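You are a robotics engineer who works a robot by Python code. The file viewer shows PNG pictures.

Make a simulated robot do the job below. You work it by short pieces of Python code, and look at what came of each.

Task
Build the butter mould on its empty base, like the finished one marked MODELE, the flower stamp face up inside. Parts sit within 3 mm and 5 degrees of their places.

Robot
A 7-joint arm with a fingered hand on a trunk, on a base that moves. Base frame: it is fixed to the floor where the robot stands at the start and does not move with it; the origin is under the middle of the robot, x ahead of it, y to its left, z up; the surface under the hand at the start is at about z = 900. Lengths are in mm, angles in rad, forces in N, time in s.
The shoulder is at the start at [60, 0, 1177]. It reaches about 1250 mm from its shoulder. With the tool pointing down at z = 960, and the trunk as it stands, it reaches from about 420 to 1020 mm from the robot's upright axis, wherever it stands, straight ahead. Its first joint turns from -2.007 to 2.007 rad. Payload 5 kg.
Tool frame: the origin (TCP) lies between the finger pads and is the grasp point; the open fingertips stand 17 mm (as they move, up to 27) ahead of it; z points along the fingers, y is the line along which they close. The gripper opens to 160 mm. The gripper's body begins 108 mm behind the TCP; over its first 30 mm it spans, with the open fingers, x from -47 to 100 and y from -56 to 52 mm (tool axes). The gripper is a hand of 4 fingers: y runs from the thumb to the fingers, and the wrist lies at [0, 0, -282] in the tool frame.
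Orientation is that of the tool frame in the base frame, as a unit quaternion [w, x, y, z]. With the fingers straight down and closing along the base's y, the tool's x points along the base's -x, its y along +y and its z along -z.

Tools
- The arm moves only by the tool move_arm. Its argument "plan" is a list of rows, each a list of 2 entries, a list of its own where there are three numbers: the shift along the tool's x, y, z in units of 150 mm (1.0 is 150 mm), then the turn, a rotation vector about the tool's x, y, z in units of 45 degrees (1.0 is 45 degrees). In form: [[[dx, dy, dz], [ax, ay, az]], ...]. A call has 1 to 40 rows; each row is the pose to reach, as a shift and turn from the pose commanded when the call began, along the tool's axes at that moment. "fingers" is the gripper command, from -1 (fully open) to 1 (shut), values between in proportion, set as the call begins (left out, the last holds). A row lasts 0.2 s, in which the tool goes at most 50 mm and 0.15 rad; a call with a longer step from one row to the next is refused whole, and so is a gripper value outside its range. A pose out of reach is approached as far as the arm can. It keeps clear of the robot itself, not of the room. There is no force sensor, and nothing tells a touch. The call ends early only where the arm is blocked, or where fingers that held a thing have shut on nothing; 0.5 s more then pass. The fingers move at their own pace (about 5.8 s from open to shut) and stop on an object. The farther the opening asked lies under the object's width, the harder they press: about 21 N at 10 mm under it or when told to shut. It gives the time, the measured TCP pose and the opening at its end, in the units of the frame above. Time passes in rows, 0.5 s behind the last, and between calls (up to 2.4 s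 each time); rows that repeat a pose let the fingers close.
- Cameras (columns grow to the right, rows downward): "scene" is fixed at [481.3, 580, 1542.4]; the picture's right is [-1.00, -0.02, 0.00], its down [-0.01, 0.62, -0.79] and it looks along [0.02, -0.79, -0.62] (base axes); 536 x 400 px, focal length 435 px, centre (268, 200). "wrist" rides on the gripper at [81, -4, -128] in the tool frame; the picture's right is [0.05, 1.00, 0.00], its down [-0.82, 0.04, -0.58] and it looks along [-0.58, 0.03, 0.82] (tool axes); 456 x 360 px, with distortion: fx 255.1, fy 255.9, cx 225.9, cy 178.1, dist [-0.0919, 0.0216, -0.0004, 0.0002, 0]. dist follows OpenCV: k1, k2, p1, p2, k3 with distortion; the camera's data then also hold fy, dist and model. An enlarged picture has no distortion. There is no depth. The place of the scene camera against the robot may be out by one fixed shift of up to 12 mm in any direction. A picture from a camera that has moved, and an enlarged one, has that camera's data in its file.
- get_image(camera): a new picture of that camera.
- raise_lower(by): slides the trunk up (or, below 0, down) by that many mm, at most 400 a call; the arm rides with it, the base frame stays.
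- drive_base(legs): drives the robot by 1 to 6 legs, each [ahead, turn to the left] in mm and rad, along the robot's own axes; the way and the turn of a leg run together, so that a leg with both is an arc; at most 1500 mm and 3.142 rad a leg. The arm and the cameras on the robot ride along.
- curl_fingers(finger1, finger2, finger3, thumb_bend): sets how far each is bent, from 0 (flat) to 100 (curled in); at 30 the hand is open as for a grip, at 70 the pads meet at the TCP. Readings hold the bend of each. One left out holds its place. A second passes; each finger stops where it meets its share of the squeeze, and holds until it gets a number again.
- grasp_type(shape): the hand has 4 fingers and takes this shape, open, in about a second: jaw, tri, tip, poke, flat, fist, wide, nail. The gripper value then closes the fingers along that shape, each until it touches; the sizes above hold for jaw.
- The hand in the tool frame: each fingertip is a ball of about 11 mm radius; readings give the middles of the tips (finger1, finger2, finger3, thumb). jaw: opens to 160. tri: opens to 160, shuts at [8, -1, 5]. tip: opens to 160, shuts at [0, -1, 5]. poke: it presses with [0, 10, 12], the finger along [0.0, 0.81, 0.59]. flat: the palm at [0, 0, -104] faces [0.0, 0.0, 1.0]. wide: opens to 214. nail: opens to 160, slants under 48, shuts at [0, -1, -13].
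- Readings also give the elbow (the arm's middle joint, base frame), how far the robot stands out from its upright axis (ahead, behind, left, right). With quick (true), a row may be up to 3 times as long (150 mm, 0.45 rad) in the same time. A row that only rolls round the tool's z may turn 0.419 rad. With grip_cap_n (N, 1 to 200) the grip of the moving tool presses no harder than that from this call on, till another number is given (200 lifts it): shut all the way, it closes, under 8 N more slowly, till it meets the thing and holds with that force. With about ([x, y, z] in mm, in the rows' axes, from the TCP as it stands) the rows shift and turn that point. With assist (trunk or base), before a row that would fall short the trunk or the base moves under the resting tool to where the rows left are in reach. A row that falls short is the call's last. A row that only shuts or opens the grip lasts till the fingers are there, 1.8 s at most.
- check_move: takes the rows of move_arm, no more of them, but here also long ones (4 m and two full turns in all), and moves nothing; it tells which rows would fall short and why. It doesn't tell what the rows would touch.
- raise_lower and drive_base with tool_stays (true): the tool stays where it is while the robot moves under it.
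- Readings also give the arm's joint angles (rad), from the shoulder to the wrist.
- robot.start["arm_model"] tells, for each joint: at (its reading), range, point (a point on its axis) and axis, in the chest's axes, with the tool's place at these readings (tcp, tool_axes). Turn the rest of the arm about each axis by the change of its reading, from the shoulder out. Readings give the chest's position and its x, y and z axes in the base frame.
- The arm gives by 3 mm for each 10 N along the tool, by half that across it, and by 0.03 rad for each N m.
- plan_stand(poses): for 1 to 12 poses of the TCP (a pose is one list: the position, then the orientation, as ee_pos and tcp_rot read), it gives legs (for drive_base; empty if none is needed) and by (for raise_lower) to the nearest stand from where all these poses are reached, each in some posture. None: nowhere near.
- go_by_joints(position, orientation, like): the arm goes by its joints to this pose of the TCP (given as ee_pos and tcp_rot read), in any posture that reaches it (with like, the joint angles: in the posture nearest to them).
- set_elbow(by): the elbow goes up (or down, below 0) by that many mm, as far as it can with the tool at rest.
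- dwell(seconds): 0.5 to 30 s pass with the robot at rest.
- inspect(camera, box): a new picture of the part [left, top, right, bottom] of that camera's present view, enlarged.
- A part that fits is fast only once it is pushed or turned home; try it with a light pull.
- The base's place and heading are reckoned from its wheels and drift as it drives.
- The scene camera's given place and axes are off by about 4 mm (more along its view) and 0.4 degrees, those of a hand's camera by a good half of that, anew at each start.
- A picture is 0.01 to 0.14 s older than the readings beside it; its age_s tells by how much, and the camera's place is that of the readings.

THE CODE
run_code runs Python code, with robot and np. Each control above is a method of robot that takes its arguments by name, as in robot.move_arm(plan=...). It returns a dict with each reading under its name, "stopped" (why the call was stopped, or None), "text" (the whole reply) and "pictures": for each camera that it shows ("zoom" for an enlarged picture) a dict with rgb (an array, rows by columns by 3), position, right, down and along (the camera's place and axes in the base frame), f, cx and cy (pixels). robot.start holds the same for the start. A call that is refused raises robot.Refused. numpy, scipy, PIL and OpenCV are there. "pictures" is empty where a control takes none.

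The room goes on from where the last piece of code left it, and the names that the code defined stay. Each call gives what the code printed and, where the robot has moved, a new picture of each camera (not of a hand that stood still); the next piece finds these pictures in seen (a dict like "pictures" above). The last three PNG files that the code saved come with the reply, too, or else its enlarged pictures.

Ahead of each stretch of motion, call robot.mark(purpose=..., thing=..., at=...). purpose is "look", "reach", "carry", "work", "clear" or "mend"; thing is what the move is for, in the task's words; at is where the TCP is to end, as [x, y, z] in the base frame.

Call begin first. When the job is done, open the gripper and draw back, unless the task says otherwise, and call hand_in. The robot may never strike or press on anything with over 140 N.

Request:
begin()

```text
The code runs in /workdir/runs/start0.
clock: 0.0
ee_pos: [542.1, -375.4, 1187.0]
tcp_rot: [0.0, 0.0, 1.0, 0.0]
grip_width: 160.1
shape: jaw
bend: [30.0, 30.0, 30.0, 30.0]
fingertips: [[29.2, 89.7, 7.3], [0.0, 90.4, 6.2], [-29.8, 89.7, 7.4], [-0.5, -92.9, 4.2]]
joint angles: [0.878, 0.293, 0.264, 1.765, -0.084, 1.094, -2.157]
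elbow: [187.7, -135.9, 1641.0]
trunk travel left (down, up): [-532.0, 458.0]
robot x, y, heading: [2.1, 2.4, 0.002]
stands out: [607.0, 310.0, 350.0, 483.0]
chest position: [1.2, -0.2, 1176.3]
chest axes: [[1.0, 0.0, -0.0001], [0.0, 1.0, 0.0001], [0.0001, -0.0001, 1.0]]
at 0 s; pictures: scene, wrist
```

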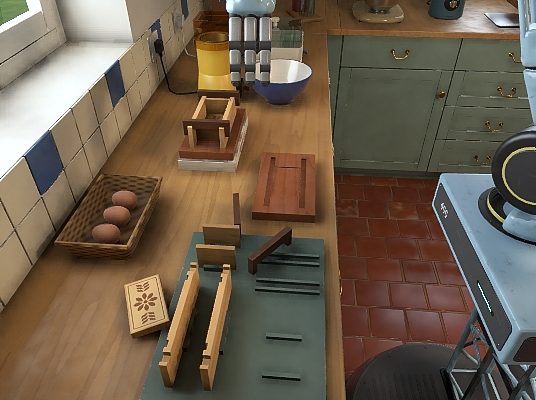

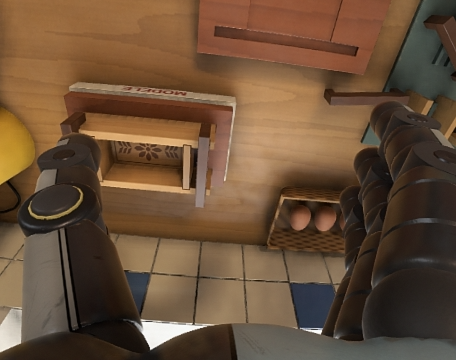

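```python
from PIL import Image
import json
print({k:(v if k!='pictures' else None) for k,v in robot.start.items()})
def zoom(cam,box,name):
    r=robot.inspect(camera=cam,box=box)
    p=r['pictures']['zoom']
    Image.fromarray(p['rgb']).save(name)
    print(name,p['rgb'].shape,{k:v for k,v in p.items() if k!='rgb'})
    return p
z1=zoom('scene',[160,80,280,180],'z1.png')
z2=zoom('scene',[110,180,340,400],'z2.png')
z3=zoom('wrist',[50,60,250,220],'z3.png')
```

```text
{'stopped': None, 'text': 'clock: 0.0\nee_pos: [542.1, -375.4, 1187.0]\ntcp_rot: [0.0, 0.0, 1.0, 0.0]\ngrip_width: 160.1\nshape: jaw\nbend: [30.0, 30.0, 30.0, 30.0]\nfingertips: [[29.2, 89.7, 7.3], [0.0, 90.4, 6.2], [-29.8, 89.7, 7.4], [-0.5, -92.9, 4.2]]\njoint angles: [0.878, 0.293, 0.264, 1.765, -0.084, 1.094, -2.157]\nelbow: [187.7, -135.9, 1641.0]\ntrunk travel left (down, up): [-532.0, 458.0]\nrobot x, y, heading: [2.1, 2.4, 0.002]\nstands out: [607.0, 310.0, 350.0, 483.0]\nchest position: [1.2, -0.2, 1176.3]\nchest axes: [[1.0, 0.0, -0.0001], [0.0, 1.0, 0.0001], [0.0001, -0.0001, 1.0]]', 'clock': 0.0, 'ee_pos': [542.1, -375.4, 1187.0], 'tcp_rot': [0.0, 0.0, 1.0, 0.0], 'grip_width': 160.1, 'shape': 'jaw', 'bend': [30.0, 30.0, 30.0, 30.0], 'fingertips': [[29.2, 89.7, 7.3], [0.0, 90.4, 6.2], [-29.8, 89.7, 7.4], [-0.5, -92.9, 4.2]], 'joint angles': [0.878, 0.293, 0.264, 1.765, -0.084, 1.094, -2.157], 'elbow': [187.7, -135.9, 1641.0], 'trunk travel left (down, up)': [-532.0, 458.0], 'robot x, y, heading': [2.1, 2.4, 0.002], 'stands out': [607.0, 310.0, 350.0, 483.0], 'chest position': [1.2, -0.2, 1176.3], 'chest axes': [[1.0, 0.0, -0.0001], [0.0, 1.0, 0.0001], [0.0001, -0.0001, 1.0]], 'pictures': None, 'arm_model': {'at': [0.87877, 0.29356, 0.26442, 1.7647, -0.08395, 1.0938, -2.1574], 'range': [[-1.95477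, 1.95477], [-0.31416, 2.70526], [-2.56563, 2.56563], [0.03491, 2.56563], [-2.86234, 2.86234], [-2.00713, 2.00713], [-3.00197, 3.00197]], 'point': [[59.9, 0.1, -99.9], [59.9, 0.1, 0.1], [87.6, -33.3, 143.4], [186.3, -134.7, 465.9], [309.9, -221.1, 436.5], [541.9, -375.1, 292.8], [541.9, -375.1, 222.8]], 'axis': [[0.0001, -0.0001, -1.0], [0.7699, 0.6381, 0.0], [0.1847, -0.2228, 0.9572], [0.5836, 0.8085, 0.0756], [0.7404, -0.4915, -0.4586], [0.5535, 0.8328, 0.0011], [0.0011, 0.0006, -1.0]], 'slides': [False, False, False, False, False, False, False], 'tcp': [542.2, -374.9, 11.1], 'tool_axes': [[-1.0, 0.0001, -0.0011], [0.0001, 1.0, 0.0006], [0.0011, 0.0006, -1.0]]}}
z1.png (400, 536, 3) {'position': array([ 481.3,  580. , 1542.4]), 'right': array([-0.9998, -0.0192,  0.    ]), 'down': array([-0.0119,  0.6184, -0.7858]), 'along': array([ 0.0151, -0.7856, -0.6185]), 'f': 1738.7, 'cx': 460.0, 'cy': 480.0, 'age_s': 0.083}
z2.png (400, 536, 3) {'position': array([ 481.3,  580. , 1542.4]), 'right': array([-0.9998, -0.0192,  0.    ]), 'down': array([-0.0119,  0.6184, -0.7858]), 'along': array([ 0.0151, -0.7856, -0.6185]), 'f': 790.3, 'cx': 346.2, 'cy': 36.4, 'age_s': 0.083}
z3.png (360, 456, 3) {'position': array([ 461.3, -380.1, 1316. ]), 'right': array([-0.0514,  0.9987,  0.0017]), 'down': array([0.8149, 0.041 , 0.5781]), 'along': array([ 0.5772,  0.0311, -0.816 ]), 'f': 543.8, 'cx': 400.8, 'cy': 266.3, 'age_s': 0.046}
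at 0 s; pictures: z1.png, z2.png, z3.png
```

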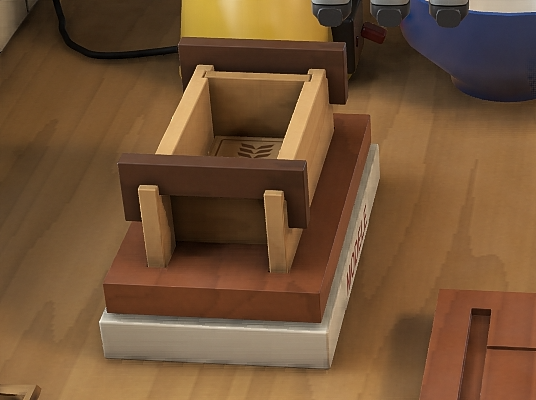

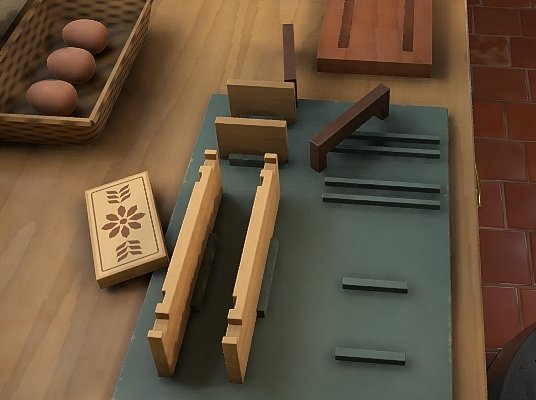

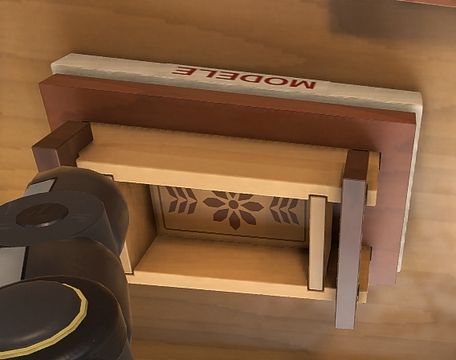

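```python
import cv2
def zoom(cam,box,name,s=2):
    r=robot.inspect(camera=cam,box=box)
    p=r['pictures']['zoom']
    im=cv2.resize(p['rgb'],None,fx=s,fy=s,interpolation=cv2.INTER_CUBIC)
    Image.fromarray(im).save(name)
    q=dict(p); q['rgb']=im; q['f']=p['f']*s; q['cx']=(p['cx'])*s; q['cy']=(p['cy'])*s
    print(name,im.shape,q['f'],q['cx'],q['cy'])
    return q
zA=zoom('scene',[235,145,335,225],'z1.png')
zB=zoom('scene',[185,185,305,280],'z2.png')
zC=zoom('scene',[115,255,255,400],'z3.png')
print({k:v for k,v in seen['wrist'].items() if k!='rgb'})
print({k:v for k,v in seen['scene'].items() if k!='rgb'})
```

```text
z1.png (800, 1072, 3) 4346.6 366.0 550.0
z2.png (800, 1072, 3) 3660.4 729.6 126.4
z3.png (800, 1072, 3) 2398.2 994.0 -303.4
{'position': array([ 461.3, -380.1, 1316. ]), 'right': array([-0.0514,  0.9987,  0.0017]), 'down': array([0.8149, 0.041 , 0.5781]), 'along': array([ 0.5772,  0.0311, -0.816 ]), 'f': 255.1, 'cx': 225.9, 'cy': 178.1, 'fy': 255.9, 'dist': array([-0.0919,  0.0216, -0.0004,  0.0002,  0.    ]), 'model': 'radial', 'age_s': 0.046}
{'position': array([ 481.3,  580. , 1542.4]), 'right': array([-0.9998, -0.0192,  0.    ]), 'down': array([-0.0119,  0.6184, -0.7858]), 'along': array([ 0.0151, -0.7856, -0.6185]), 'f': 434.7, 'cx': 268.0, 'cy': 200.0, 'age_s': 0.083}
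at 0 s; pictures: z1.png, z2.png, z3.png
```

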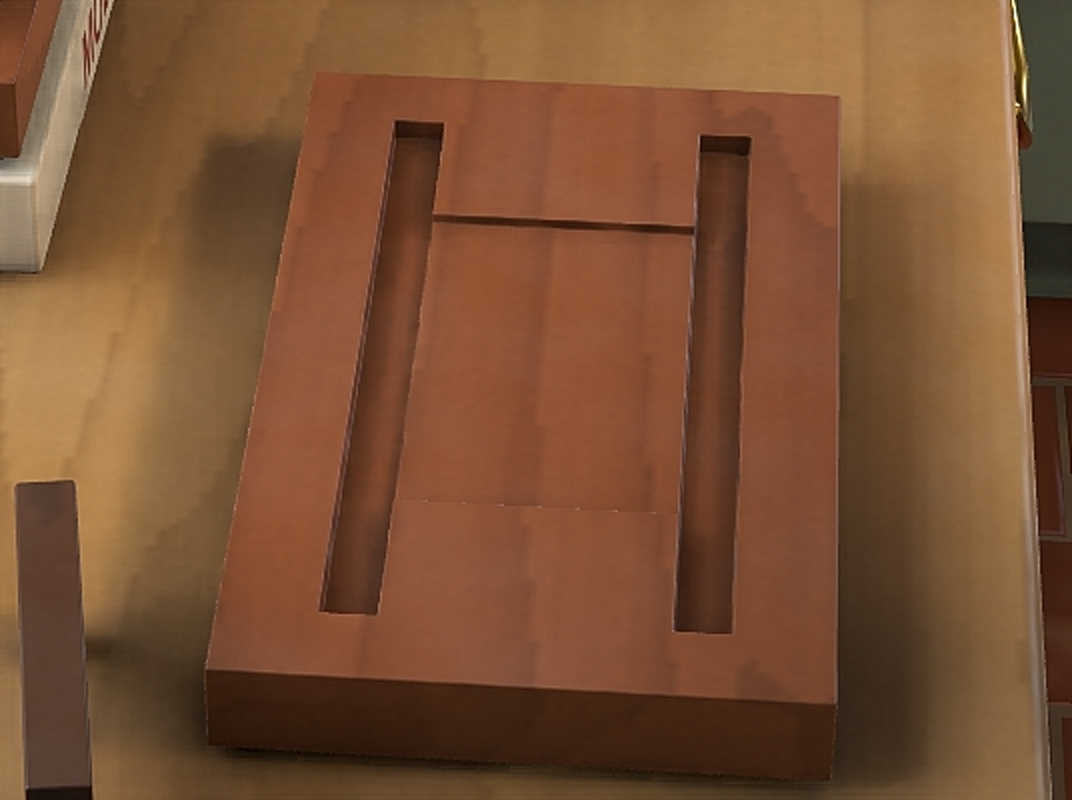

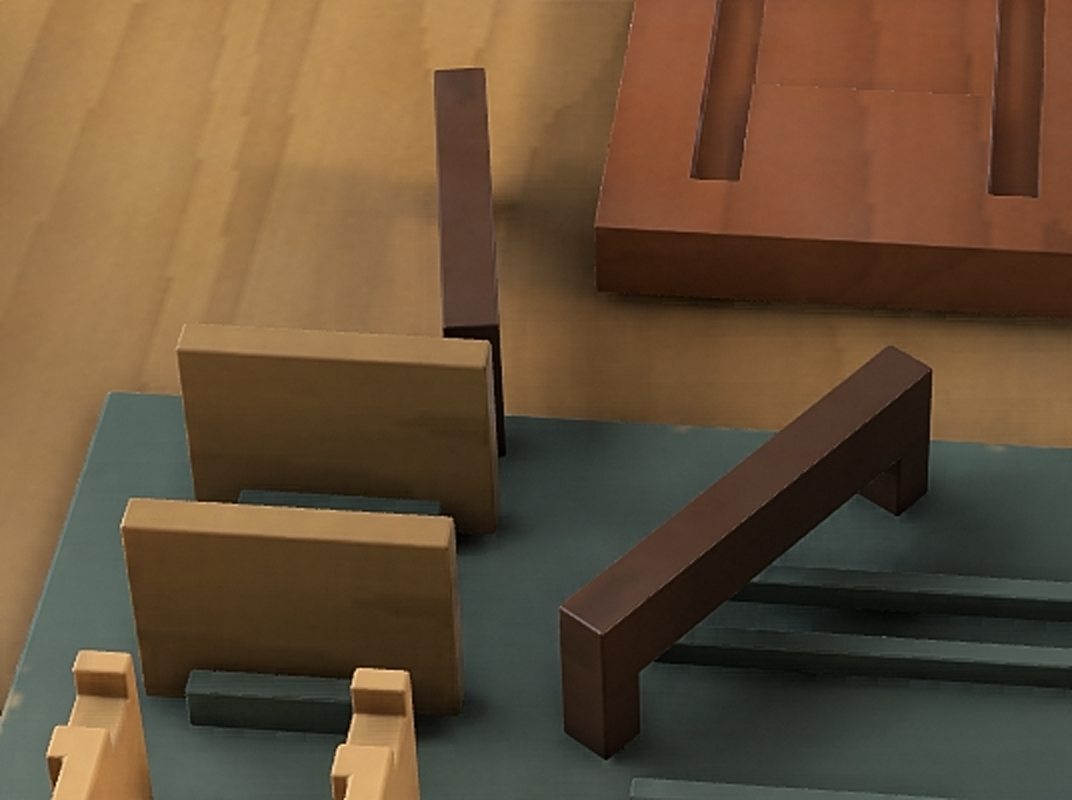

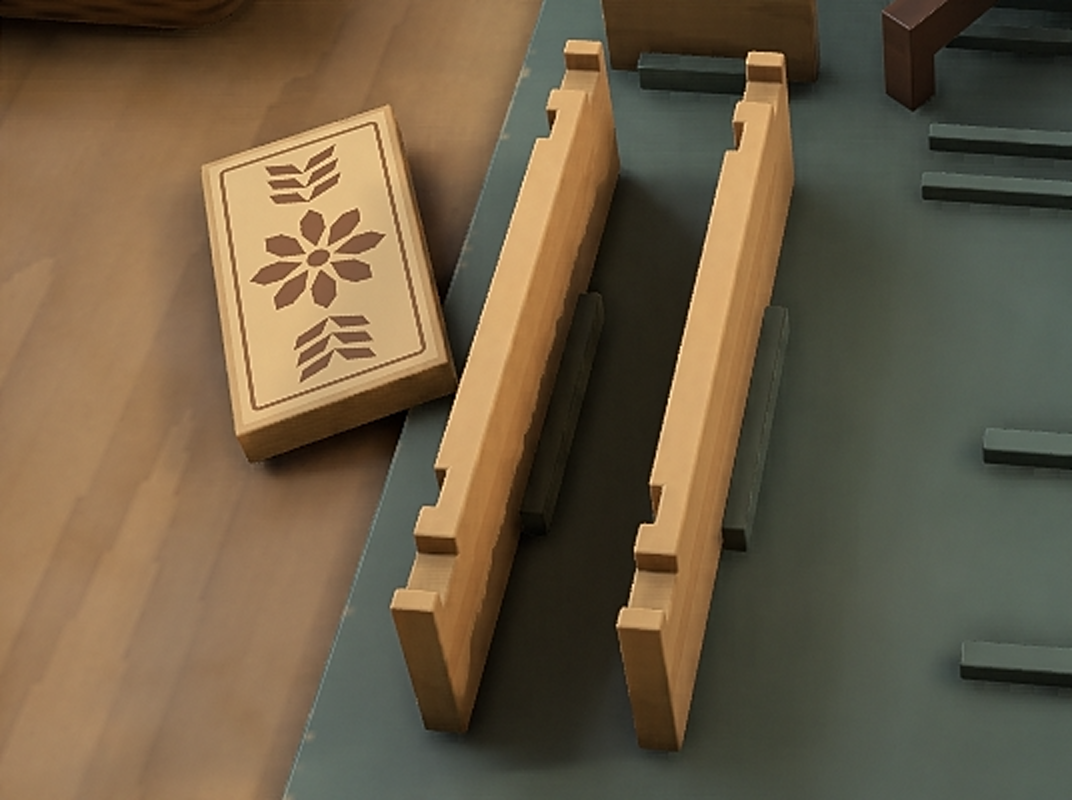

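```python
zM=zoom('scene',[170,82,260,176],'z1.png')
zWM=zoom('wrist',[55,75,245,215],'z2.png',2.5)
zWB=zoom('wrist',[185,0,456,150],'z3.png',2.5)
```

```text
z1.png (800, 1072, 3) 3699.4 987.0 1004.2
z2.png (900, 1140, 3) 1456.0 1029.25 648.75
z3.png (900, 1140, 3) 984.0 164.75 774.75
at 0 s; pictures: z1.png, z2.png, z3.png
```

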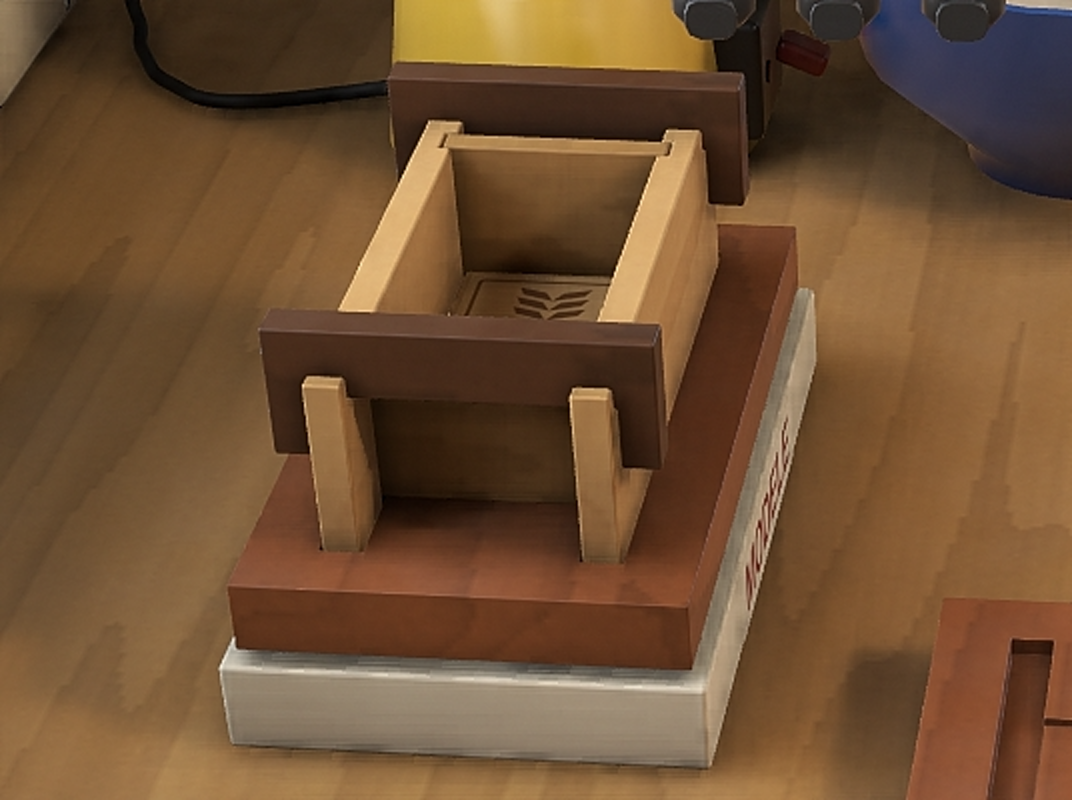

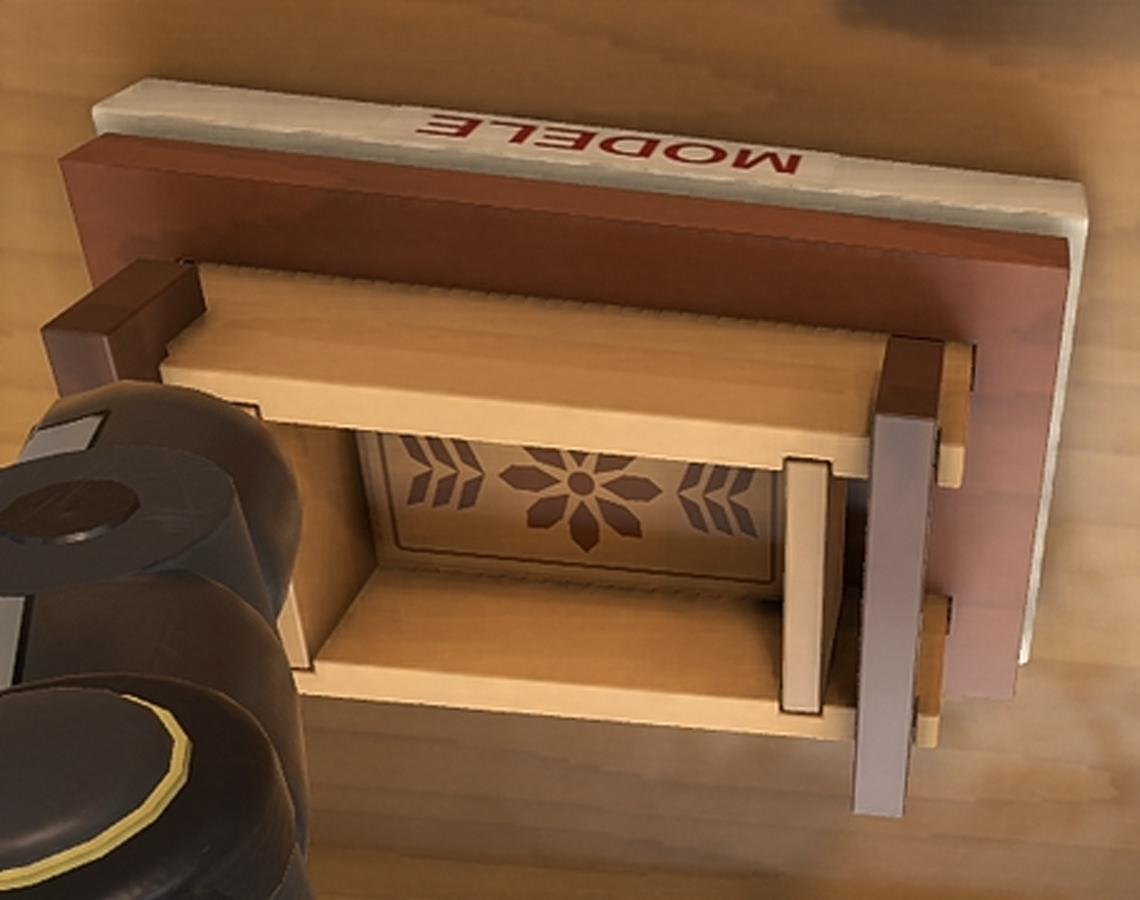

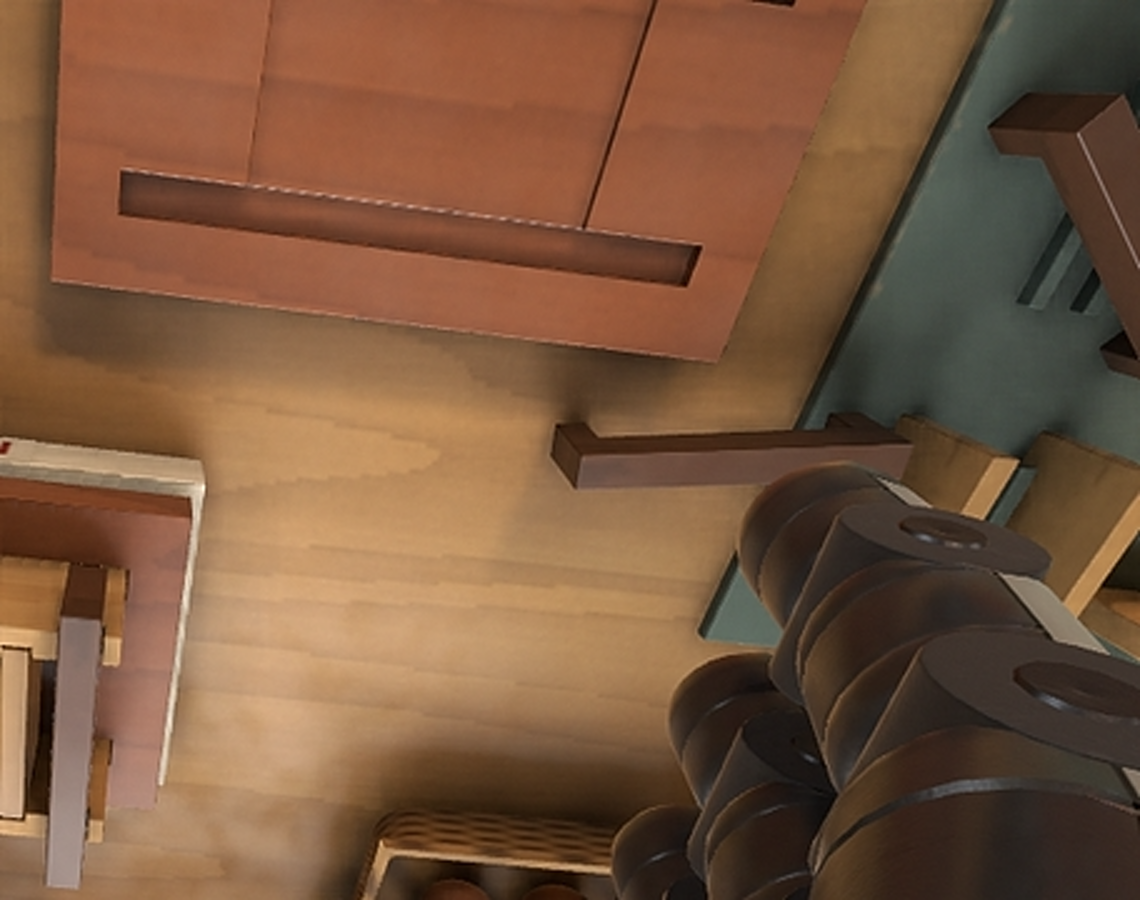

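```python
np.set_printoptions(precision=1,suppress=True,linewidth=160)
def ray(p,u,v):
    d=np.array(p['along'])+np.array(p['right'])*(u-p['cx'])/p['f']+np.array(p['down'])*(v-p['cy'])/p['f']
    return np.array(p['position'],float),d/np.linalg.norm(d)
def onz(p,u,v,z):
    o,d=ray(p,u,v); return o+d*(z-o[2])/d[2]
def tri(*obs):
    A=np.zeros((3,3));b=np.zeros(3);R=[]
    for p,u,v in obs:
        o,d=ray(p,u,v);M=np.eye(3)-np.outer(d,d);A+=M;b+=M@o;R.append((o,M))
    X=np.linalg.solve(A,b)
    return X,np.array([np.linalg.norm(M@(X-o)) for o,M in R])
def proj(p,X):
    X=np.atleast_2d(X)-np.array(p['position'])
    z=X@np.array(p['along'])
    return np.c_[p['cx']+p['f']*(X@np.array(p['right']))/z,p['cy']+p['f']*(X@np.array(p['down']))/z]
print('base far -y',tri((zA,316,72),(zWB,51,281)))
print('base far +y',tri((zA,205,669),(zWB,718,362)))
print('slot',tri((zA,394,121),(zWB,119,214)))
print('slot',tri((zA,444,122),(zWB,120,169)))
print('slot',tri((zA,319,612),(zWB,688,287)))
print('slot',tri((zA,378,615),(zWB,703,245)))
print('clamp1 top',tri((zB,434,70),(zWB,577,489)))
print('clamp1 top',tri((zB,485,68),(zWB,581,456)))
print('model base top',tri((zM,690,608),(zWM,1070,268)))
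print('model base top',tri((zM,796,227),(zWM,59,160)))
print('model white bottom',tri((zM,711,768),(zWM,1084,183)))
print('model clamp top',tri((zM,657,344),(zWM,937,418)))
print('model clamp top',tri((zM,662,324),(zWM,876,414)))
print('model clamp top',tri((zM,259,329),(zWM,903,817)))
print('model clamp top',tri((zM,270,309),(zWM,853,813)))
print('model clamp bottom',tri((zM,661,469),(zWM,944,341)))
print('model clamp2 top',tri((zM,745,73),(zWM,41,329)))
print('model clamp2 top',tri((zM,741,90),(zWM,105,335)))
print('model side top',tri((zM,611,398),(zWM,961,449)))
print('model side top',tri((zM,571,398),(zWM,959,487)))
print('model side top',tri((zM,304,386),(zWM,936,747)))
print('model side top',tri((zM,343,387),(zWM,939,716)))
```

```text
base far -y (array([ 518.6, -417.1,  921.7]), array([4.8, 4.8]))
base far +y (array([ 534.9, -165.6,  921.7]), array([3.3, 3.3]))
slot (array([ 496.8, -393.2,  921.3]), array([4.2, 4.2]))
slot (array([ 483.5, -393.2,  920.9]), array([4.1, 4.1]))
slot (array([ 510.1, -186.1,  921.7]), array([3.4, 3.4]))
slot (array([ 496.6, -185.5,  921.4]), array([3.3, 3.3]))
clamp1 top (array([ 580.3, -212.1,  938.3]), array([3.4, 3.4]))
clamp1 top (array([ 567.2, -214.1,  937.7]), array([4., 4.]))
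model base top (array([ 592.6, -361.5,  952.7]), array([4.7, 4.7]))
model base top (array([ 576.2, -609.5,  955.1]), array([5.4, 5.4]))
model white bottom (array([ 588.2, -356.5,  897.7]), array([4.3, 4.3]))
model clamp top (array([ 600.9, -391.8, 1025. ]), array([4.6, 4.6]))
model clamp top (array([ 600.7, -405.1, 1024.6]), array([4.7, 4.7]))
model clamp top (array([ 718.1, -398.9, 1025.6]), array([3.9, 3.9]))
model clamp top (array([ 717.2, -412. , 1025.4]), array([4.1, 4.1]))
model clamp bottom (array([ 601.9, -392.3,  982.3]), array([4.2, 4.2]))
model clamp2 top (array([ 588.5, -578.5, 1026.7]), array([5.1, 5.1]))
model clamp2 top (array([ 589.1, -565.7, 1026.6]), array([5.2, 5.2]))
model side top (array([ 615.3, -386.6, 1010.2]), array([5.1, 5.1]))
model side top (array([ 626.5, -387. , 1009.7]), array([4.4, 4.4]))
model side top (array([ 705.5, -391.1, 1011. ]), array([4.1, 4.1]))
model side top (array([ 694.1, -390.4, 1011.4]), array([4.5, 4.5]))
at 0 s; pictures: none, as the robot has not moved
```

```python
import time,pickle
from scipy.spatial.transform import Rotation as Rot
def mosaic(cam,box,scale=6):
    W,H=(536,400) if cam=='scene' else (456,360)
    tw,th=W/scale,H/scale
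    l,t,r,b=box
    ov=0.9 if cam=='scene' else 0.8
    nx=max(1,int(np.ceil((r-l-tw)/(tw*ov)))+1); ny=max(1,int(np.ceil((b-t-th)/(th*ov)))+1)
    xs=np.linspace(l,r-tw,nx) if nx>1 else [min(max(0,(l+r-tw)/2),W-tw)]
    ys=np.linspace(t,b-th,ny) if ny>1 else [min(max(0,(t+b-th)/2),H-th)]
    T=[]
    for y in ys:
        for x in xs:
            T.append(robot.inspect(camera=cam,box=[int(round(x)),int(round(y)),int(min(W,round(x+tw))),int(min(H,round(y+th)))])['pictures']['zoom'])
    F=(434.7 if cam=='scene' else 255.1)*scale
    x0=min(-p['cx']/p['f'] for p in T);x1=max((W-p['cx'])/p['f'] for p in T)
    y0=min(-p['cy']/p['f'] for p in T);y1=max((H-p['cy'])/p['f'] for p in T)
    CW,CH=int((x1-x0)*F),int((y1-y0)*F);cx,cy=-x0*F,-y0*F
    acc=np.zeros((CH,CW,3),np.float32);ws=np.zeros((CH,CW),np.float32)
    wx=np.minimum(np.arange(W)+.5,W-np.arange(W)-.5);wy=np.minimum(np.arange(H)+.5,H-np.arange(H)-.5)
    w0=np.outer(np.minimum(wy,30),np.minimum(wx,30)).astype(np.float32)
    for p in T:
        s=F/p['f']
        M=np.array([[s,0,cx+s*(0.5-p['cx'])-0.5],[0,s,cy+s*(0.5-p['cy'])-0.5]])
        w=cv2.warpAffine(w0,M,(CW,CH))
        acc+=cv2.warpAffine(p['rgb'].astype(np.float32),M,(CW,CH),flags=cv2.INTER_CUBIC,borderMode=cv2.BORDER_REPLICATE)*w[...,None];ws+=w
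    q={k:np.mean([np.array(p[k]) for p in T],0) for k in('position','right','down','along')}
    q.update(rgb=np.clip(acc/np.maximum(ws,1e-6)[...,None],0,255).astype(np.uint8),f=F,cx=cx,cy=cy,cam=cam)
    return q
t=time.time()
S0=mosaic('scene',[110,0,340,400])
print(time.time()-t,S0['rgb'].shape)
W0=mosaic('wrist',[40,0,456,230],4)
print(time.time()-t,W0['rgb'].shape)
W0['tcp']=(np.array(robot.start['ee_pos']),np.array(robot.start['tcp_rot']))
def crop(p,box,name,s=None,grid=50,pts=None,lines=None,gain=1.0):
    l,t,r,b=[int(v) for v in box]
    l=max(l,0);t=max(t,0);r=min(r,p['rgb'].shape[1]);b=min(b,p['rgb'].shape[0])
    if s is None: s=min(1100/(r-l),1000/(b-t))
    im=cv2.resize(p['rgb'][t:b,l:r],None,fx=s,fy=s,interpolation=cv2.INTER_CUBIC if s>1 else cv2.INTER_AREA)
    if gain!=1: im=(255*(im/255.)**(1/gain)).astype(np.uint8)
    q=dict(p);q.update(rgb=im.copy(),f=p['f']*s,cx=(p['cx']-l)*s,cy=(p['cy']-t)*s,parent=p,off=(l,t,s))
    Image.fromarray(im).save(name)
    return q
a=crop(S0,[0,0,2000,3000],'z1.png');b=crop(W0,[0,0,3000,3000],'z2.png')
print(a['off'],b['off'])
```

```text
13.79827618598938 (2400, 1384, 3)
22.999849319458008 (1014, 1822, 3)
(0, 0, 0.4166666666666667) (0, 0, 0.6037321624588364)
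at 0 s; pictures: z1.png, z2.png
```

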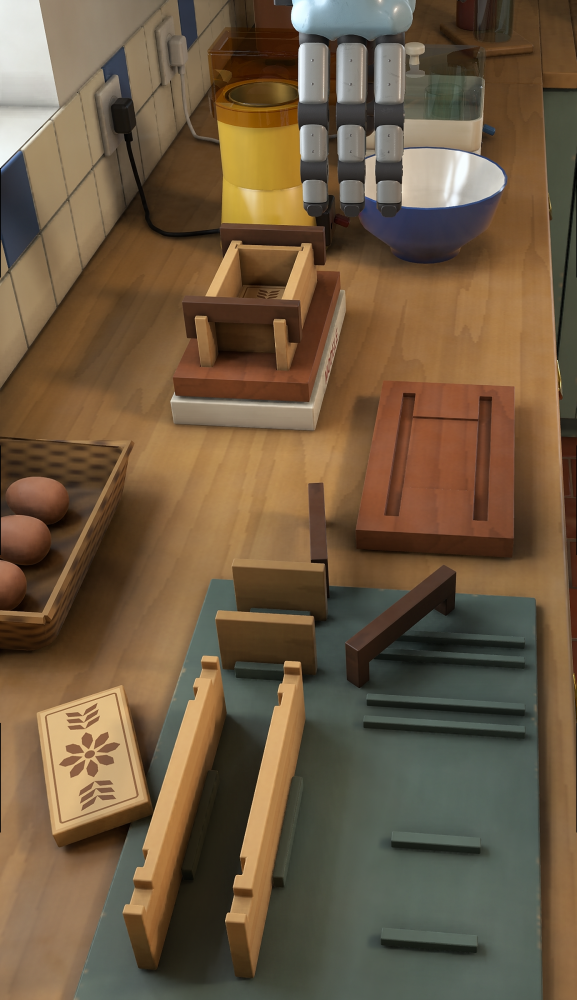

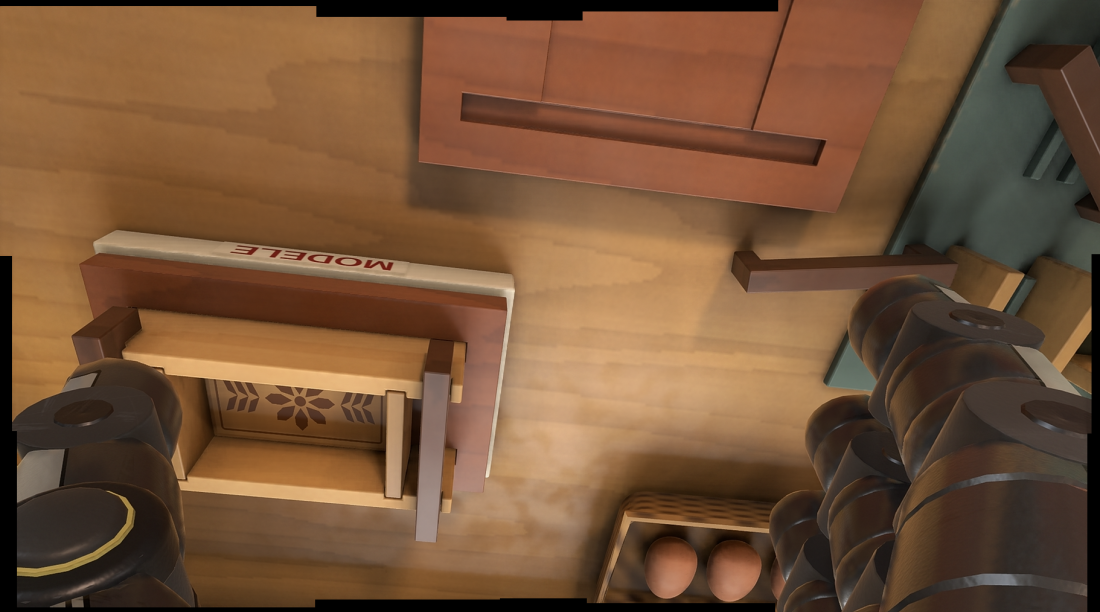

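```python
from scipy.optimize import least_squares
pairs=[((zA,316,72),(zWB,51,281)),((zA,205,669),(zWB,718,362)),((zA,394,121),(zWB,119,214)),((zA,444,122),(zWB,120,169)),((zA,319,612),(zWB,688,287)),((zA,378,615),(zWB,703,245)),((zB,434,70),(zWB,577,489)),((zB,485,68),(zWB,581,456)),((zM,690,608),(zWM,1070,268)),((zM,796,227),(zWM,59,160)),((zM,711,768),(zWM,1084,183)),((zM,657,344),(zWM,937,418)),((zM,662,324),(zWM,876,414)),((zM,259,329),(zWM,903,817)),((zM,270,309),(zWM,853,813)),((zM,661,469),(zWM,944,341)),((zM,745,73),(zWM,41,329)),((zB,108,393),(zWB,700,634)),((zB,891,346),(zWB,1078,133)),((zB,932,371),(zWB,1122,96)),((zB,490,341),(zWB,998,456))]
def corr(p,c):
    q=dict(p);R=Rot.from_rotvec(np.radians(c[3:])).as_matrix()
    q['position']=np.array(p['position'])+c[:3]
    for k in('right','down','along'):q[k]=R@np.array(p[k])
    return q
def res(c):
    r=[]
    for A,B in pairs:
        X,e=tri((corr(A[0],c),)+A[1:],B);r.append(e[0]/0.3)
    X,e=tri((corr(zM,c),711,768),(zWM,1084,183));r.append((X[2]-900)/3)
    return np.r_[r,c[:3]/8,c[3:]/0.3]
o=least_squares(res,np.r_[5,0,5,0,0,0.]);print(np.round(o.x,2).tolist(),o.fun)
c0=o.x
for A,B in pairs: print(tri((corr(A[0],c0),)+A[1:],B)[0])
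print(proj(corr(a,c0),np.array(robot.start['ee_pos'])+np.array(robot.start['fingertips'])*[-1,1,-1]))
cA,cB,cC=[corr(z,c0) for z in(zA,zB,zC)]
print('base',[onz(cA,*p,922) for p in[(316,72),(840,97),(837,706),(205,669),(700,135),(751,137),(732,634),(675,631)]])
print('sideB bottom',[onz(cC,*p,904) for p in[(424,729),(466,733),(621,168)]])
print('sideA bottom',[onz(cC,*p,904) for p in[(640,748),(682,751),(795,180)]])
for z in (965,970):
  print('sideB top',[onz(cC,*p,z) for p in[(390,609),(434,611),(602,41),(566,41)]])
  print('sideA top',[onz(cC,*p,z) for p in[(616,628),(662,630),(784,53),(748,52)]])
print('end2 bottom',[onz(cB,*p,904) for p in[(146,694),(459,714)]],[onz(cB,*p,960) for p in[(121,527),(449,548),(454,518),(129,498)]])
print('end1 bottom',[onz(cB,*p,904) for p in[(495,533)]],[onz(cB,*p,960) for p in[(177,349),(486,368),(490,341),(184,324)]])
print('stamp',[onz(cC,*p,920) for p in[(201,166),(389,104),(447,361),(236,436)]])
print('clamp2',[onz(cB,*p,946) for p in[(559,609),(603,635),(932,371),(891,346)]])
print('clamp1',[onz(cB,*p,944) for p in[(434,70),(485,68),(499,324),(444,327)]])
```

```text
[1.69, -0.83, -1.78, -0.26, 0.18, 0.51] [ 0.9  0.1  0.4  0.7  0.1  0.1  0.6  1.3  1.3  0.2  0.5  0.5  0.6  0.1  0.5  0.8  0.8  2.1  0.3  0.2  0.5 -0.   0.2 -0.1 -0.2 -0.9  0.6  1.7]
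[ 522.6 -417.1  925.3]
[ 537.8 -166.8  924. ]
[ 500.7 -393.3  925.3]
[ 487.5 -393.3  925.3]
[ 513.1 -187.5  924.3]
[ 499.7 -186.9  924.2]
[ 583.5 -212.8  940. ]
[ 570.3 -214.8  939.7]
[ 596.6 -362.   954.2]
[ 581.5 -610.5  956.7]
[ 591.9 -357.   899.9]
[ 605.5 -392.5 1025.7]
[ 605.4 -405.9 1025.2]
[ 724.1 -399.8 1024.5]
[ 723.4 -413.1 1024.3]
[ 606.2 -392.9  983.4]
[ 594.3 -581.2 1026.6]
[ 660.5 -119.2  904. ]
[460.6 -93.2 949. ]
[450.7 -84.9 948.5]
[556.5 -75.9 963.1]
[[387.8 202.4]
 [352.6 200.9]
 [317.  201.5]
 [363.4 123.2]]
base [array([ 522.5, -422.4,  922. ]), array([ 382.1, -414.5,  922. ]), array([ 397.4, -160.8,  922. ]), array([ 537.9, -169.2,  922. ]), array([ 420.1, -394.4,  922. ]), array([ 406.7, -393.8,  922. ]), array([ 419.7, -185.4,  922. ]), array([ 432.5, -186.1,  922. ])]
sideB bottom [array([649. , 234.7, 904. ]), array([637.1, 235.5, 904. ]), array([624.8,  31.4, 904. ])]
sideA bottom [array([588.3, 238.4, 904. ]), array([576.6, 238.9, 904. ]), array([564.4,  34.9, 904. ])]
sideB top [array([649.1, 235.2, 965. ]), array([637.5, 235.4, 965. ]), array([625.6,  30. , 965. ]), array([637.5,  30.4, 965. ])]
sideA top [array([589.1, 238.8, 965. ]), array([577.1, 239. , 965. ]), array([565.2,  33.5, 965. ]), array([577.1,  33.4, 965. ])]
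sideB top [array([647.7, 238.2, 970. ]), array([636.1, 238.4, 970. ]), array([624.4,  34.8, 970. ]), array([636.1,  35.1, 970. ])]
sideA top [array([588.2, 241.8, 970. ]), array([576.2, 242. , 970. ]), array([564.5,  38.3, 970. ]), array([576.3,  38.2, 970. ])]
end2 bottom [array([635.2, -14.8, 904. ]), array([560.9, -10.7, 904. ])] [array([635.3, -13.3, 960. ]), array([560.6,  -9. , 960. ]), array([560.4, -18.6, 960. ]), array([635. , -22.8, 960. ])]
end1 bottom [array([557.2, -71.3, 904. ])] [array([631.6, -74.2, 960. ]), array([557.2, -69.7, 960. ]), array([557. , -79.4, 960. ]), array([631.2, -83.3, 960. ])]
stamp [array([762.3,  48.7, 920. ]), array([705.5,  19.1, 920. ]), array([663.5, 124.3, 920. ]), array([721.3, 153.1, 920. ])]
clamp2 [array([536. ,  -4.4, 946. ]), array([525.6,   3.3, 946. ]), array([450.5, -87.7, 946. ]), array([460.4, -96.6, 946. ])]
clamp1 [array([ 583. , -207.6,  944. ]), array([ 569.3, -208.9,  944. ]), array([ 557.3, -104. ,  944. ]), array([ 570.9, -102.4,  944. ])]
at 0 s; pictures: none, as the robot has not moved
```

```python
lib=r'''
import numpy as np,cv2
from PIL import Image
from scipy.spatial.transform import Rotation as Rot
from scipy.optimize import least_squares
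from scipy.ndimage import gaussian_filter1d
def Rq(q): return Rot.from_quat([q[1],q[2],q[3],q[0]]).as_matrix()
def Rpose(p): return Rot.from_euler('ZYX',[p[5],p[4],p[3]],degrees=True).as_matrix()
def loop(pts): return [(pts[i],pts[(i+1)%len(pts)]) for i in range(len(pts))]
def boxedges(a,b,z0,z1,bottom=True):
    c=[(-a,-b),(a,-b),(a,b),(-a,b)]
    E=loop([(x,y,z1) for x,y in c])+[((x,y,z0),(x,y,z1)) for x,y in c]
    if bottom:E+=loop([(x,y,z0) for x,y in c])
    return E
def geom(kind,P):
    g=lambda k:P[k][0]
    if kind=='base':
        a,b,h,U,w,l,r,sd,rd=[g(k) for k in('BW','BL','BH','U','SW','SL','RL','SD','RD')]
        E=boxedges(a,b,-h,0)
        for s in(-1,1):
            E+=[((s*(U+w),-l,0),(s*(U+w),l,0)),((s*(U-w),-r,-rd),(s*(U-w),r,-rd))]
            for t in(-1,1):
                E+=[((s*(U-w),t*l,0),(s*(U+w),t*l,0)),((s*(U-w),t*r,0),(s*(U-w),t*l,0)),((s*(U-w),t*l,-sd),(s*(U+w),t*l,-sd))]
            E+=[((-(U-w),s*r,0),(U-w,s*r,0)),((-(U-w),s*r,-rd),(U-w,s*r,-rd))]
        B=[((-a,-b,-h),(a,b,-sd)),((-a,-b,-h),(-U-w,b,0)),((U+w,-b,-h),(a,b,0)),((-a,-b,-h),(a,-l,0)),((-a,l,-h),(a,b,0)),((w-U,-b,-h),(U-w,-r,0)),((w-U,r,-h),(U-w,b,0)),((w-U,-b,-h),(U-w,b,-rd))]
    if kind=='side':  # origin top centre, grooves on +x
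        t,l,h,gv,gw,gd,nv,nw,nd=[g(k) for k in('ST','SLn','SH','GV','GW','GD','NV','NW','ND')]
        m=nv-nw;n=nv+nw
        E=loop([(-t,-m,0),(t,-m,0),(t,-gv-gw,0),(t-gd,-gv-gw,0),(t-gd,-gv+gw,0),(t,-gv+gw,0),(t,gv-gw,0),(t-gd,gv-gw,0),(t-gd,gv+gw,0),(t,gv+gw,0),(t,m,0),(-t,m,0)])
        for s in(-1,1):
            E+=loop([(-t,s*n,0),(t,s*n,0),(t,s*l,0),(-t,s*l,0)])+[((x,s*l,-h),(x,s*l,0)) for x in(-t,t)]
            E+=[((-t,s*m,-nd),(t,s*m,-nd)),((t,s*(gv-gw),-h),(t,s*(gv-gw),0)),((t,s*(gv+gw),-h),(t,s*(gv+gw),0))]
        E+=loop([(-t,-l,-h),(t,-l,-h),(t,l,-h),(-t,l,-h)])
        B=[((-t,-m,-h),(t-gd,m,0)),((-t,gw-gv,-h),(t,gv-gw,0)),((-t,gv+gw,-h),(t,m,0)),((-t,-m,-h),(t,-gv-gw,0)),((-t,gv+gw,-h),(t,l,-nd)),((-t,-l,-h),(t,-gv-gw,-nd)),((-t,n,-h),(t,l,0)),((-t,-l,-h),(t,-n,0))]
    if kind=='end':
        a,b,h=g('EW'),g('ET'),g('EH');E=boxedges(a,b,-h,0);B=[((-a,-b,-h),(a,b,0))]
    if kind=='stamp':
        a,b,h=g('PW'),g('PL'),g('PH');E=boxedges(a,b,-h,0);B=[((-a,-b,-h),(a,b,0))]
    if kind=='clamp':
        a,b,h,i,c=[g(k) for k in('CW','CT','CH','CI','CB')]
        E=boxedges(a,b,-h,0,False)
        for s in(-1,1):
            E+=loop([(s*a,-b,-h),(s*i,-b,-h),(s*i,b,-h),(s*a,b,-h)])+[((s*i,y,-h),(s*i,y,-c)) for y in(-b,b)]+[((-i,s*b,-c),(i,s*b,-c))]
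        B=[((-a,-b,-c),(a,b,0)),((-a,-b,-h),(-i,b,0)),((i,-b,-h),(a,b,0))]
    return np.array(E,float),np.array(B,float)
def proj(p,X):
    X=np.atleast_2d(X)-np.array(p['position'])
    z=X@np.array(p['along'])
    return np.c_[p['cx']+p['f']*(X@np.array(p['right']))/z,p['cy']+p['f']*(X@np.array(p['down']))/z]
def camof(V,P):
    q={k:V[k] for k in('f','cx','cy','rgb')}
    pos=np.array(V['position'],float);A=np.array([V[k] for k in('right','down','along')],float).T
    if V['cam']=='scene':
        c=P['scene'];pos=pos+c[:3];A=Rot.from_rotvec(np.radians(c[3:])).as_matrix()@A
    else:
        c=P['wrist']+P.get('n_'+V['name'],0);pos=pos+A@c[:3];A=A@Rot.from_rotvec(np.radians(c[3:])).as_matrix()
    q.update(position=pos,right=A[:,0],down=A[:,1],along=A[:,2]);return q
def objpose(o,P):
    # o=(kind,key) or (kind,key,slot) for nominal place on base pose key
    p=P[o[1]];R=Rpose(p);t=p[:3]
    if len(o)>2:
        g=lambda k:P[k][0];s=o[2];top=g('SH')-g('SD');Rl=np.eye(3)
        if o[0]=='side': tl=[s*g('U'),0,top];Rl=np.diag([-s,-s,1.])
        if o[0]=='end': tl=[0,s*g('GV'),g('EH')]
        if o[0]=='clamp': tl=[0,s*g('NV'),top-g('ND')+g('CB')]
        if o[0]=='stamp': tl=[0,0,g('PH')-g('RD')]
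        t=t+R@np.array(tl);R=R@Rl
    return R,t
def visible(V,P,X):
    c=camof(V,P);o=c['position'];vis=np.ones(len(X),bool)
    for ob in V['objs']+V.get('occ',[]):
        R,t=objpose(ob,P);ol=R.T@(o-t);Xl=(X-t)@R;d=Xl-ol;d[np.abs(d)<1e-9]=1e-9
        for lo,hi in geom(ob[0],P)[1]:
            t1=(lo+.05-ol)/d;t2=(hi-.05-ol)/d
            tn=np.minimum(t1,t2).max(1);tf=np.maximum(t1,t2).min(1)
            vis&=~((tn<tf)&(tn<1)&(tf>0))
    for C,r in V.get('balls',[]):
        d=X-o;L=np.linalg.norm(d,axis=1);d=d/L[:,None];s=np.clip(d@(C-o),0,L)
        vis&=np.linalg.norm(o+d*s[:,None]-C,axis=1)>r
    uv=proj(c,X);H,W=V['rgb'].shape[:2]
    vis&=(uv[:,0]>12)&(uv[:,0]<W-12)&(uv[:,1]>12)&(uv[:,1]<H-12)&((X-o)@c['along']>20)
    if 'valid' not in V: V['valid']=cv2.erode((cv2.blur(V['rgb'].sum(2).astype(np.float32),(3,3))>0.1).astype(np.uint8),np.ones((31,31),np.uint8))
    ii=np.where(vis)[0];vis[ii]=V['valid'][uv[ii,1].astype(int),uv[ii,0].astype(int)]>0
    return vis
def measure(V,P,rad=2.0,only=None,seg=5.):
    c=camof(V,P);out=[]
    if 'fl' not in V: V['fl']=np.sqrt(V['rgb'].astype(np.float32))*16
    for ob in V['objs']:
        if only and ob[1] not in only: continue
        R,t=objpose(ob,P);E=geom(ob[0],P)[0]@R.T+t;S=[]
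        for i,(A,B) in enumerate(E):
            L=np.linalg.norm(B-A)
            if L<3.5: continue
            n=max(1,int((L-2)/(seg if L<80 else seg*2)));e=np.linspace(1/L,1-1/L,n+1)
            for k in range(n): S.append((i,A+(B-A)*e[k],A+(B-A)*e[k+1]))
        X0=np.array([s[1] for s in S]);X1=np.array([s[2] for s in S])
        v=visible(V,P,X0)&visible(V,P,X1);U0=proj(c,X0);U1=proj(c,X1);I=[];M=[];K=[]
        for j in np.where(v)[0]:
            d=U1[j]-U0[j];l=np.linalg.norm(d)
            if l<3: continue
            n=np.array([-d[1],d[0]])/l;k=c['f']/((X0[j]-c['position'])@c['along'])
            r=max(rad*k,2.5);ss=np.arange(-r-3,r+3.01,.5);tt=np.linspace(0,1,int(min(l,30))+1)
            G=U0[j]+tt[:,None,None]*d+ss[None,:,None]*n-.5
            pr=cv2.remap(V['fl'],G[...,0].astype(np.float32),G[...,1].astype(np.float32),cv2.INTER_LINEAR,borderMode=cv2.BORDER_REPLICATE).mean(0)
            g=np.linalg.norm(gaussian_filter1d(pr,1.6,axis=0,order=1),axis=1)*2
            pk=[m for m in range(6,len(g)-6) if g[m]>=g[m-1] and g[m]>g[m+1] and g[m]>4]
            if not pk: continue
            m=max(pk,key=lambda m:g[m]*np.exp(-.5*(ss[m]/(r*.7))**2))
            s=ss[m]+.5*.5*(g[m-1]-g[m+1])/(g[m-1]-2*g[m]+g[m+1])
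            I.append(S[j][0]);M.append((U0[j]+U1[j])/2+n*s);K.append(k)
        if I: out.append((V,ob,np.array(I),np.array(M),np.array(K)))
    return out
def mres(m,P,c=None):
    V,ob,I,M,K=m;c=c or camof(V,P);R,t=objpose(ob,P);E=geom(ob[0],P)[0][I]@R.T+t-c['position']
    N=np.cross(E[:,0],E[:,1]);a=N@c['right'];b=N@c['down'];cc=N@c['along']
    return (a*(M[:,0]-c['cx'])+b*(M[:,1]-c['cy'])+cc*c['f'])/np.hypot(a,b)
def fit(views,P,PRI,free,rads=(3,2,1.2),only=None,extra=None,verbose=True):
    for rad in rads:
        ms=sum([measure(V,P,rad,only) for V in views],[])
        def unpack(x):
            Q=dict(P);i=0
            for k in free: n=len(P[k]);Q[k]=P[k]+x[i:i+n];i+=n
            return Q
        def f(x):
            Q=unpack(x);r=[];cs={id(V):camof(V,Q) for V in views}
            for m in ms:
                e=mres(m,Q,cs[id(m[0])])/np.hypot(.5,.3*m[4]);r.append(np.sign(e)*np.sqrt(np.log1p(e*e/2)*2))
            for k in free:
                if k in PRI: r.append((Q[k]-PRI[k][0])/PRI[k][1])
            if extra: r.append(np.ravel(extra(Q)))
            return np.concatenate(r+[x*.01])
        n=sum(len(P[k]) for k in free)
        def jac(x):
            f0=f(x);return np.array([(f(x+np.eye(n)[i]*1e-4)-f0)/1e-4 for i in range(n)]).T
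        o=least_squares(f,np.zeros(n),jac=jac,max_nfev=25,ftol=1e-4,method='lm');P.update(unpack(o.x))
    sd=np.sqrt(np.diag(np.linalg.inv(o.jac.T@o.jac)));i=0
    if verbose:
        s=''
        for k in free:
            n=len(P[k])
            if n==1: s+='%s=%.2f(%.2f) '%(k,P[k][0],sd[i])
            else: print(k,np.round(P[k],2).tolist(),'sd',np.round(sd[i:i+n],2).tolist())
            i+=n
        print(s);print(' | '.join('%s %s%s n%d %.2f'%(m[0]['name'],m[1][1],'' if len(m[1])<3 else m[1][0],len(m[2]),np.median(np.abs(mres(m,P)/m[4]))) for m in ms))
    return ms
def show(V,P,name,at=None,size=150,objs=None,draw=True,gain=1.0,ghost=[],px=1000):
    c=camof(V,P);H,W=V['rgb'].shape[:2]
    if at is None: l,t,r,b=0,0,W,H
    else:
        at=np.array(at,float);u=proj(c,at)[0];k=c['f']/((at-c['position'])@c['along'])*size
        l,t,r,b=int(max(0,u[0]-k)),int(max(0,u[1]-k)),int(min(W,u[0]+k)),int(min(H,u[1]+k))
    s=min(px*1.2/(r-l),px/(b-t))
    im=cv2.resize(V['rgb'][t:b,l:r],None,fx=s,fy=s,interpolation=cv2.INTER_CUBIC if s>1 else cv2.INTER_AREA)
    if gain!=1: im=(255*(im/255.)**(1/gain)).astype(np.uint8)
    q=dict(c);q.update(f=c['f']*s,cx=(c['cx']-l)*s,cy=(c['cy']-t)*s,rgb=im)
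    if draw:
        for ob in (objs or V['objs'])+ghost:
            R,tt=objpose(ob,P);E=geom(ob[0],P)[0]@R.T+tt
            X=np.concatenate([np.linspace(A,B,int(np.linalg.norm(B-A)/1.5)+2) for A,B in E])
            X=X[visible(V,P,X)] if ob not in ghost else X[(X-c['position'])@c['along']>20]
            for u in proj(q,X): cv2.circle(im,(int((u[0]-.5)*16),int((u[1]-.5)*16)),14,(0,255,255) if ob not in ghost else (255,0,255),-1,cv2.LINE_AA,4)
    Image.fromarray(im).save(name);return q
'''
open('lib.py','w').write(lib);exec(lib)
P={};PRI={}
def setp(k,v,sd=None):
    P[k]=np.atleast_1d(np.array(v,float))
    if sd is not None: PRI[k]=(P[k].copy(),np.array(sd,float))
dims=dict(BW=70,BL=125,BH=24,U=40,SW=6.7,SL=103.5,RL=59,SD=8,RD=3,ST=6,SLn=102.7,SH=62,GV=65,GW=5.7,GD=4,NV=88,NW=7.5,ND=8,EW=37.2,ET=4.9,EH=55,PW=32,PL=57,PH=16,CW=59,CT=6.8,CH=42,CI=47,CB=24)
for k,v in dims.items(): setp(k,v,2)
setp('scene',np.zeros(6),[7,7,7,.3,.3,.3]);P['scene']=c0.copy()
setp('wrist',np.zeros(6),[1.5,1.5,2,.17,.17,.17])
flat=[50,50,50,.03,.03,20];loose=[50,50,50,10,10,20];stand=[50,50,50,.1,.5,20]
setp('base',[460.3,-287.8,924.5,0,0,-3.4],flat)
setp('model',[659,-490.5,955,0,0,-3.4],flat)
setp('sA',[577.1,136.2,965,0,0,-3.4],stand);setp('sB',[637.4,132.8,965,0,0,-3.4],stand)
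setp('e1',[594.2,-76.6,960,0,0,-3.4],[50,50,50,.5,.1,20]);setp('e2',[597.8,-15.9,960,0,0,-3.4],[50,50,50,.5,.1,20])
setp('c1',[570.1,-155.7,944,0,-2,96.5],loose);setp('c2',[493.1,-46.4,946,0,0,50.5],loose)
setp('st',[713,86.3,920,0,0,23],loose)
S0['name']='S0';W0['name']='W0'
MODEL=[('base','model')]+[(k,'model',s) for k in('side','end','clamp') for s in(-1,1)]+[('stamp','model',0)]
ALL0=[('base','base'),('side','sA'),('side','sB'),('end','e1'),('end','e2'),('clamp','c1'),('clamp','c2'),('stamp','st')]
def balls(r):
    R=Rq(r['tcp_rot']);t=np.array(r['ee_pos']);out=[]
    for tip,root in zip(r['fingertips'],[(30,51,-104),(0,51,-104),(-30,51,-104),(0,-45,-104)]):
        for s in np.linspace(0,1,14): out.append((t+R@(np.array(tip)*(1-s)+np.array(root)*s),13.5 if s==0 else (17 if s<.1 else 22)))
    for z in(-125,-160,-200,-240,-280): out.append((t+R@np.array([-8,0,z]),62))
    return out
S0['objs']=MODEL+ALL0;W0['objs']=MODEL+ALL0;W0['balls']=S0['balls']=balls(robot.start)
a=show(S0,P,'z1.png',[560,-380,950],200);b=show(S0,P,'z2.png',[610,50,930],200);c=show(W0,P,'z3.png')
```

```text
at 0 s; pictures: z1.png, z2.png, z3.png
```

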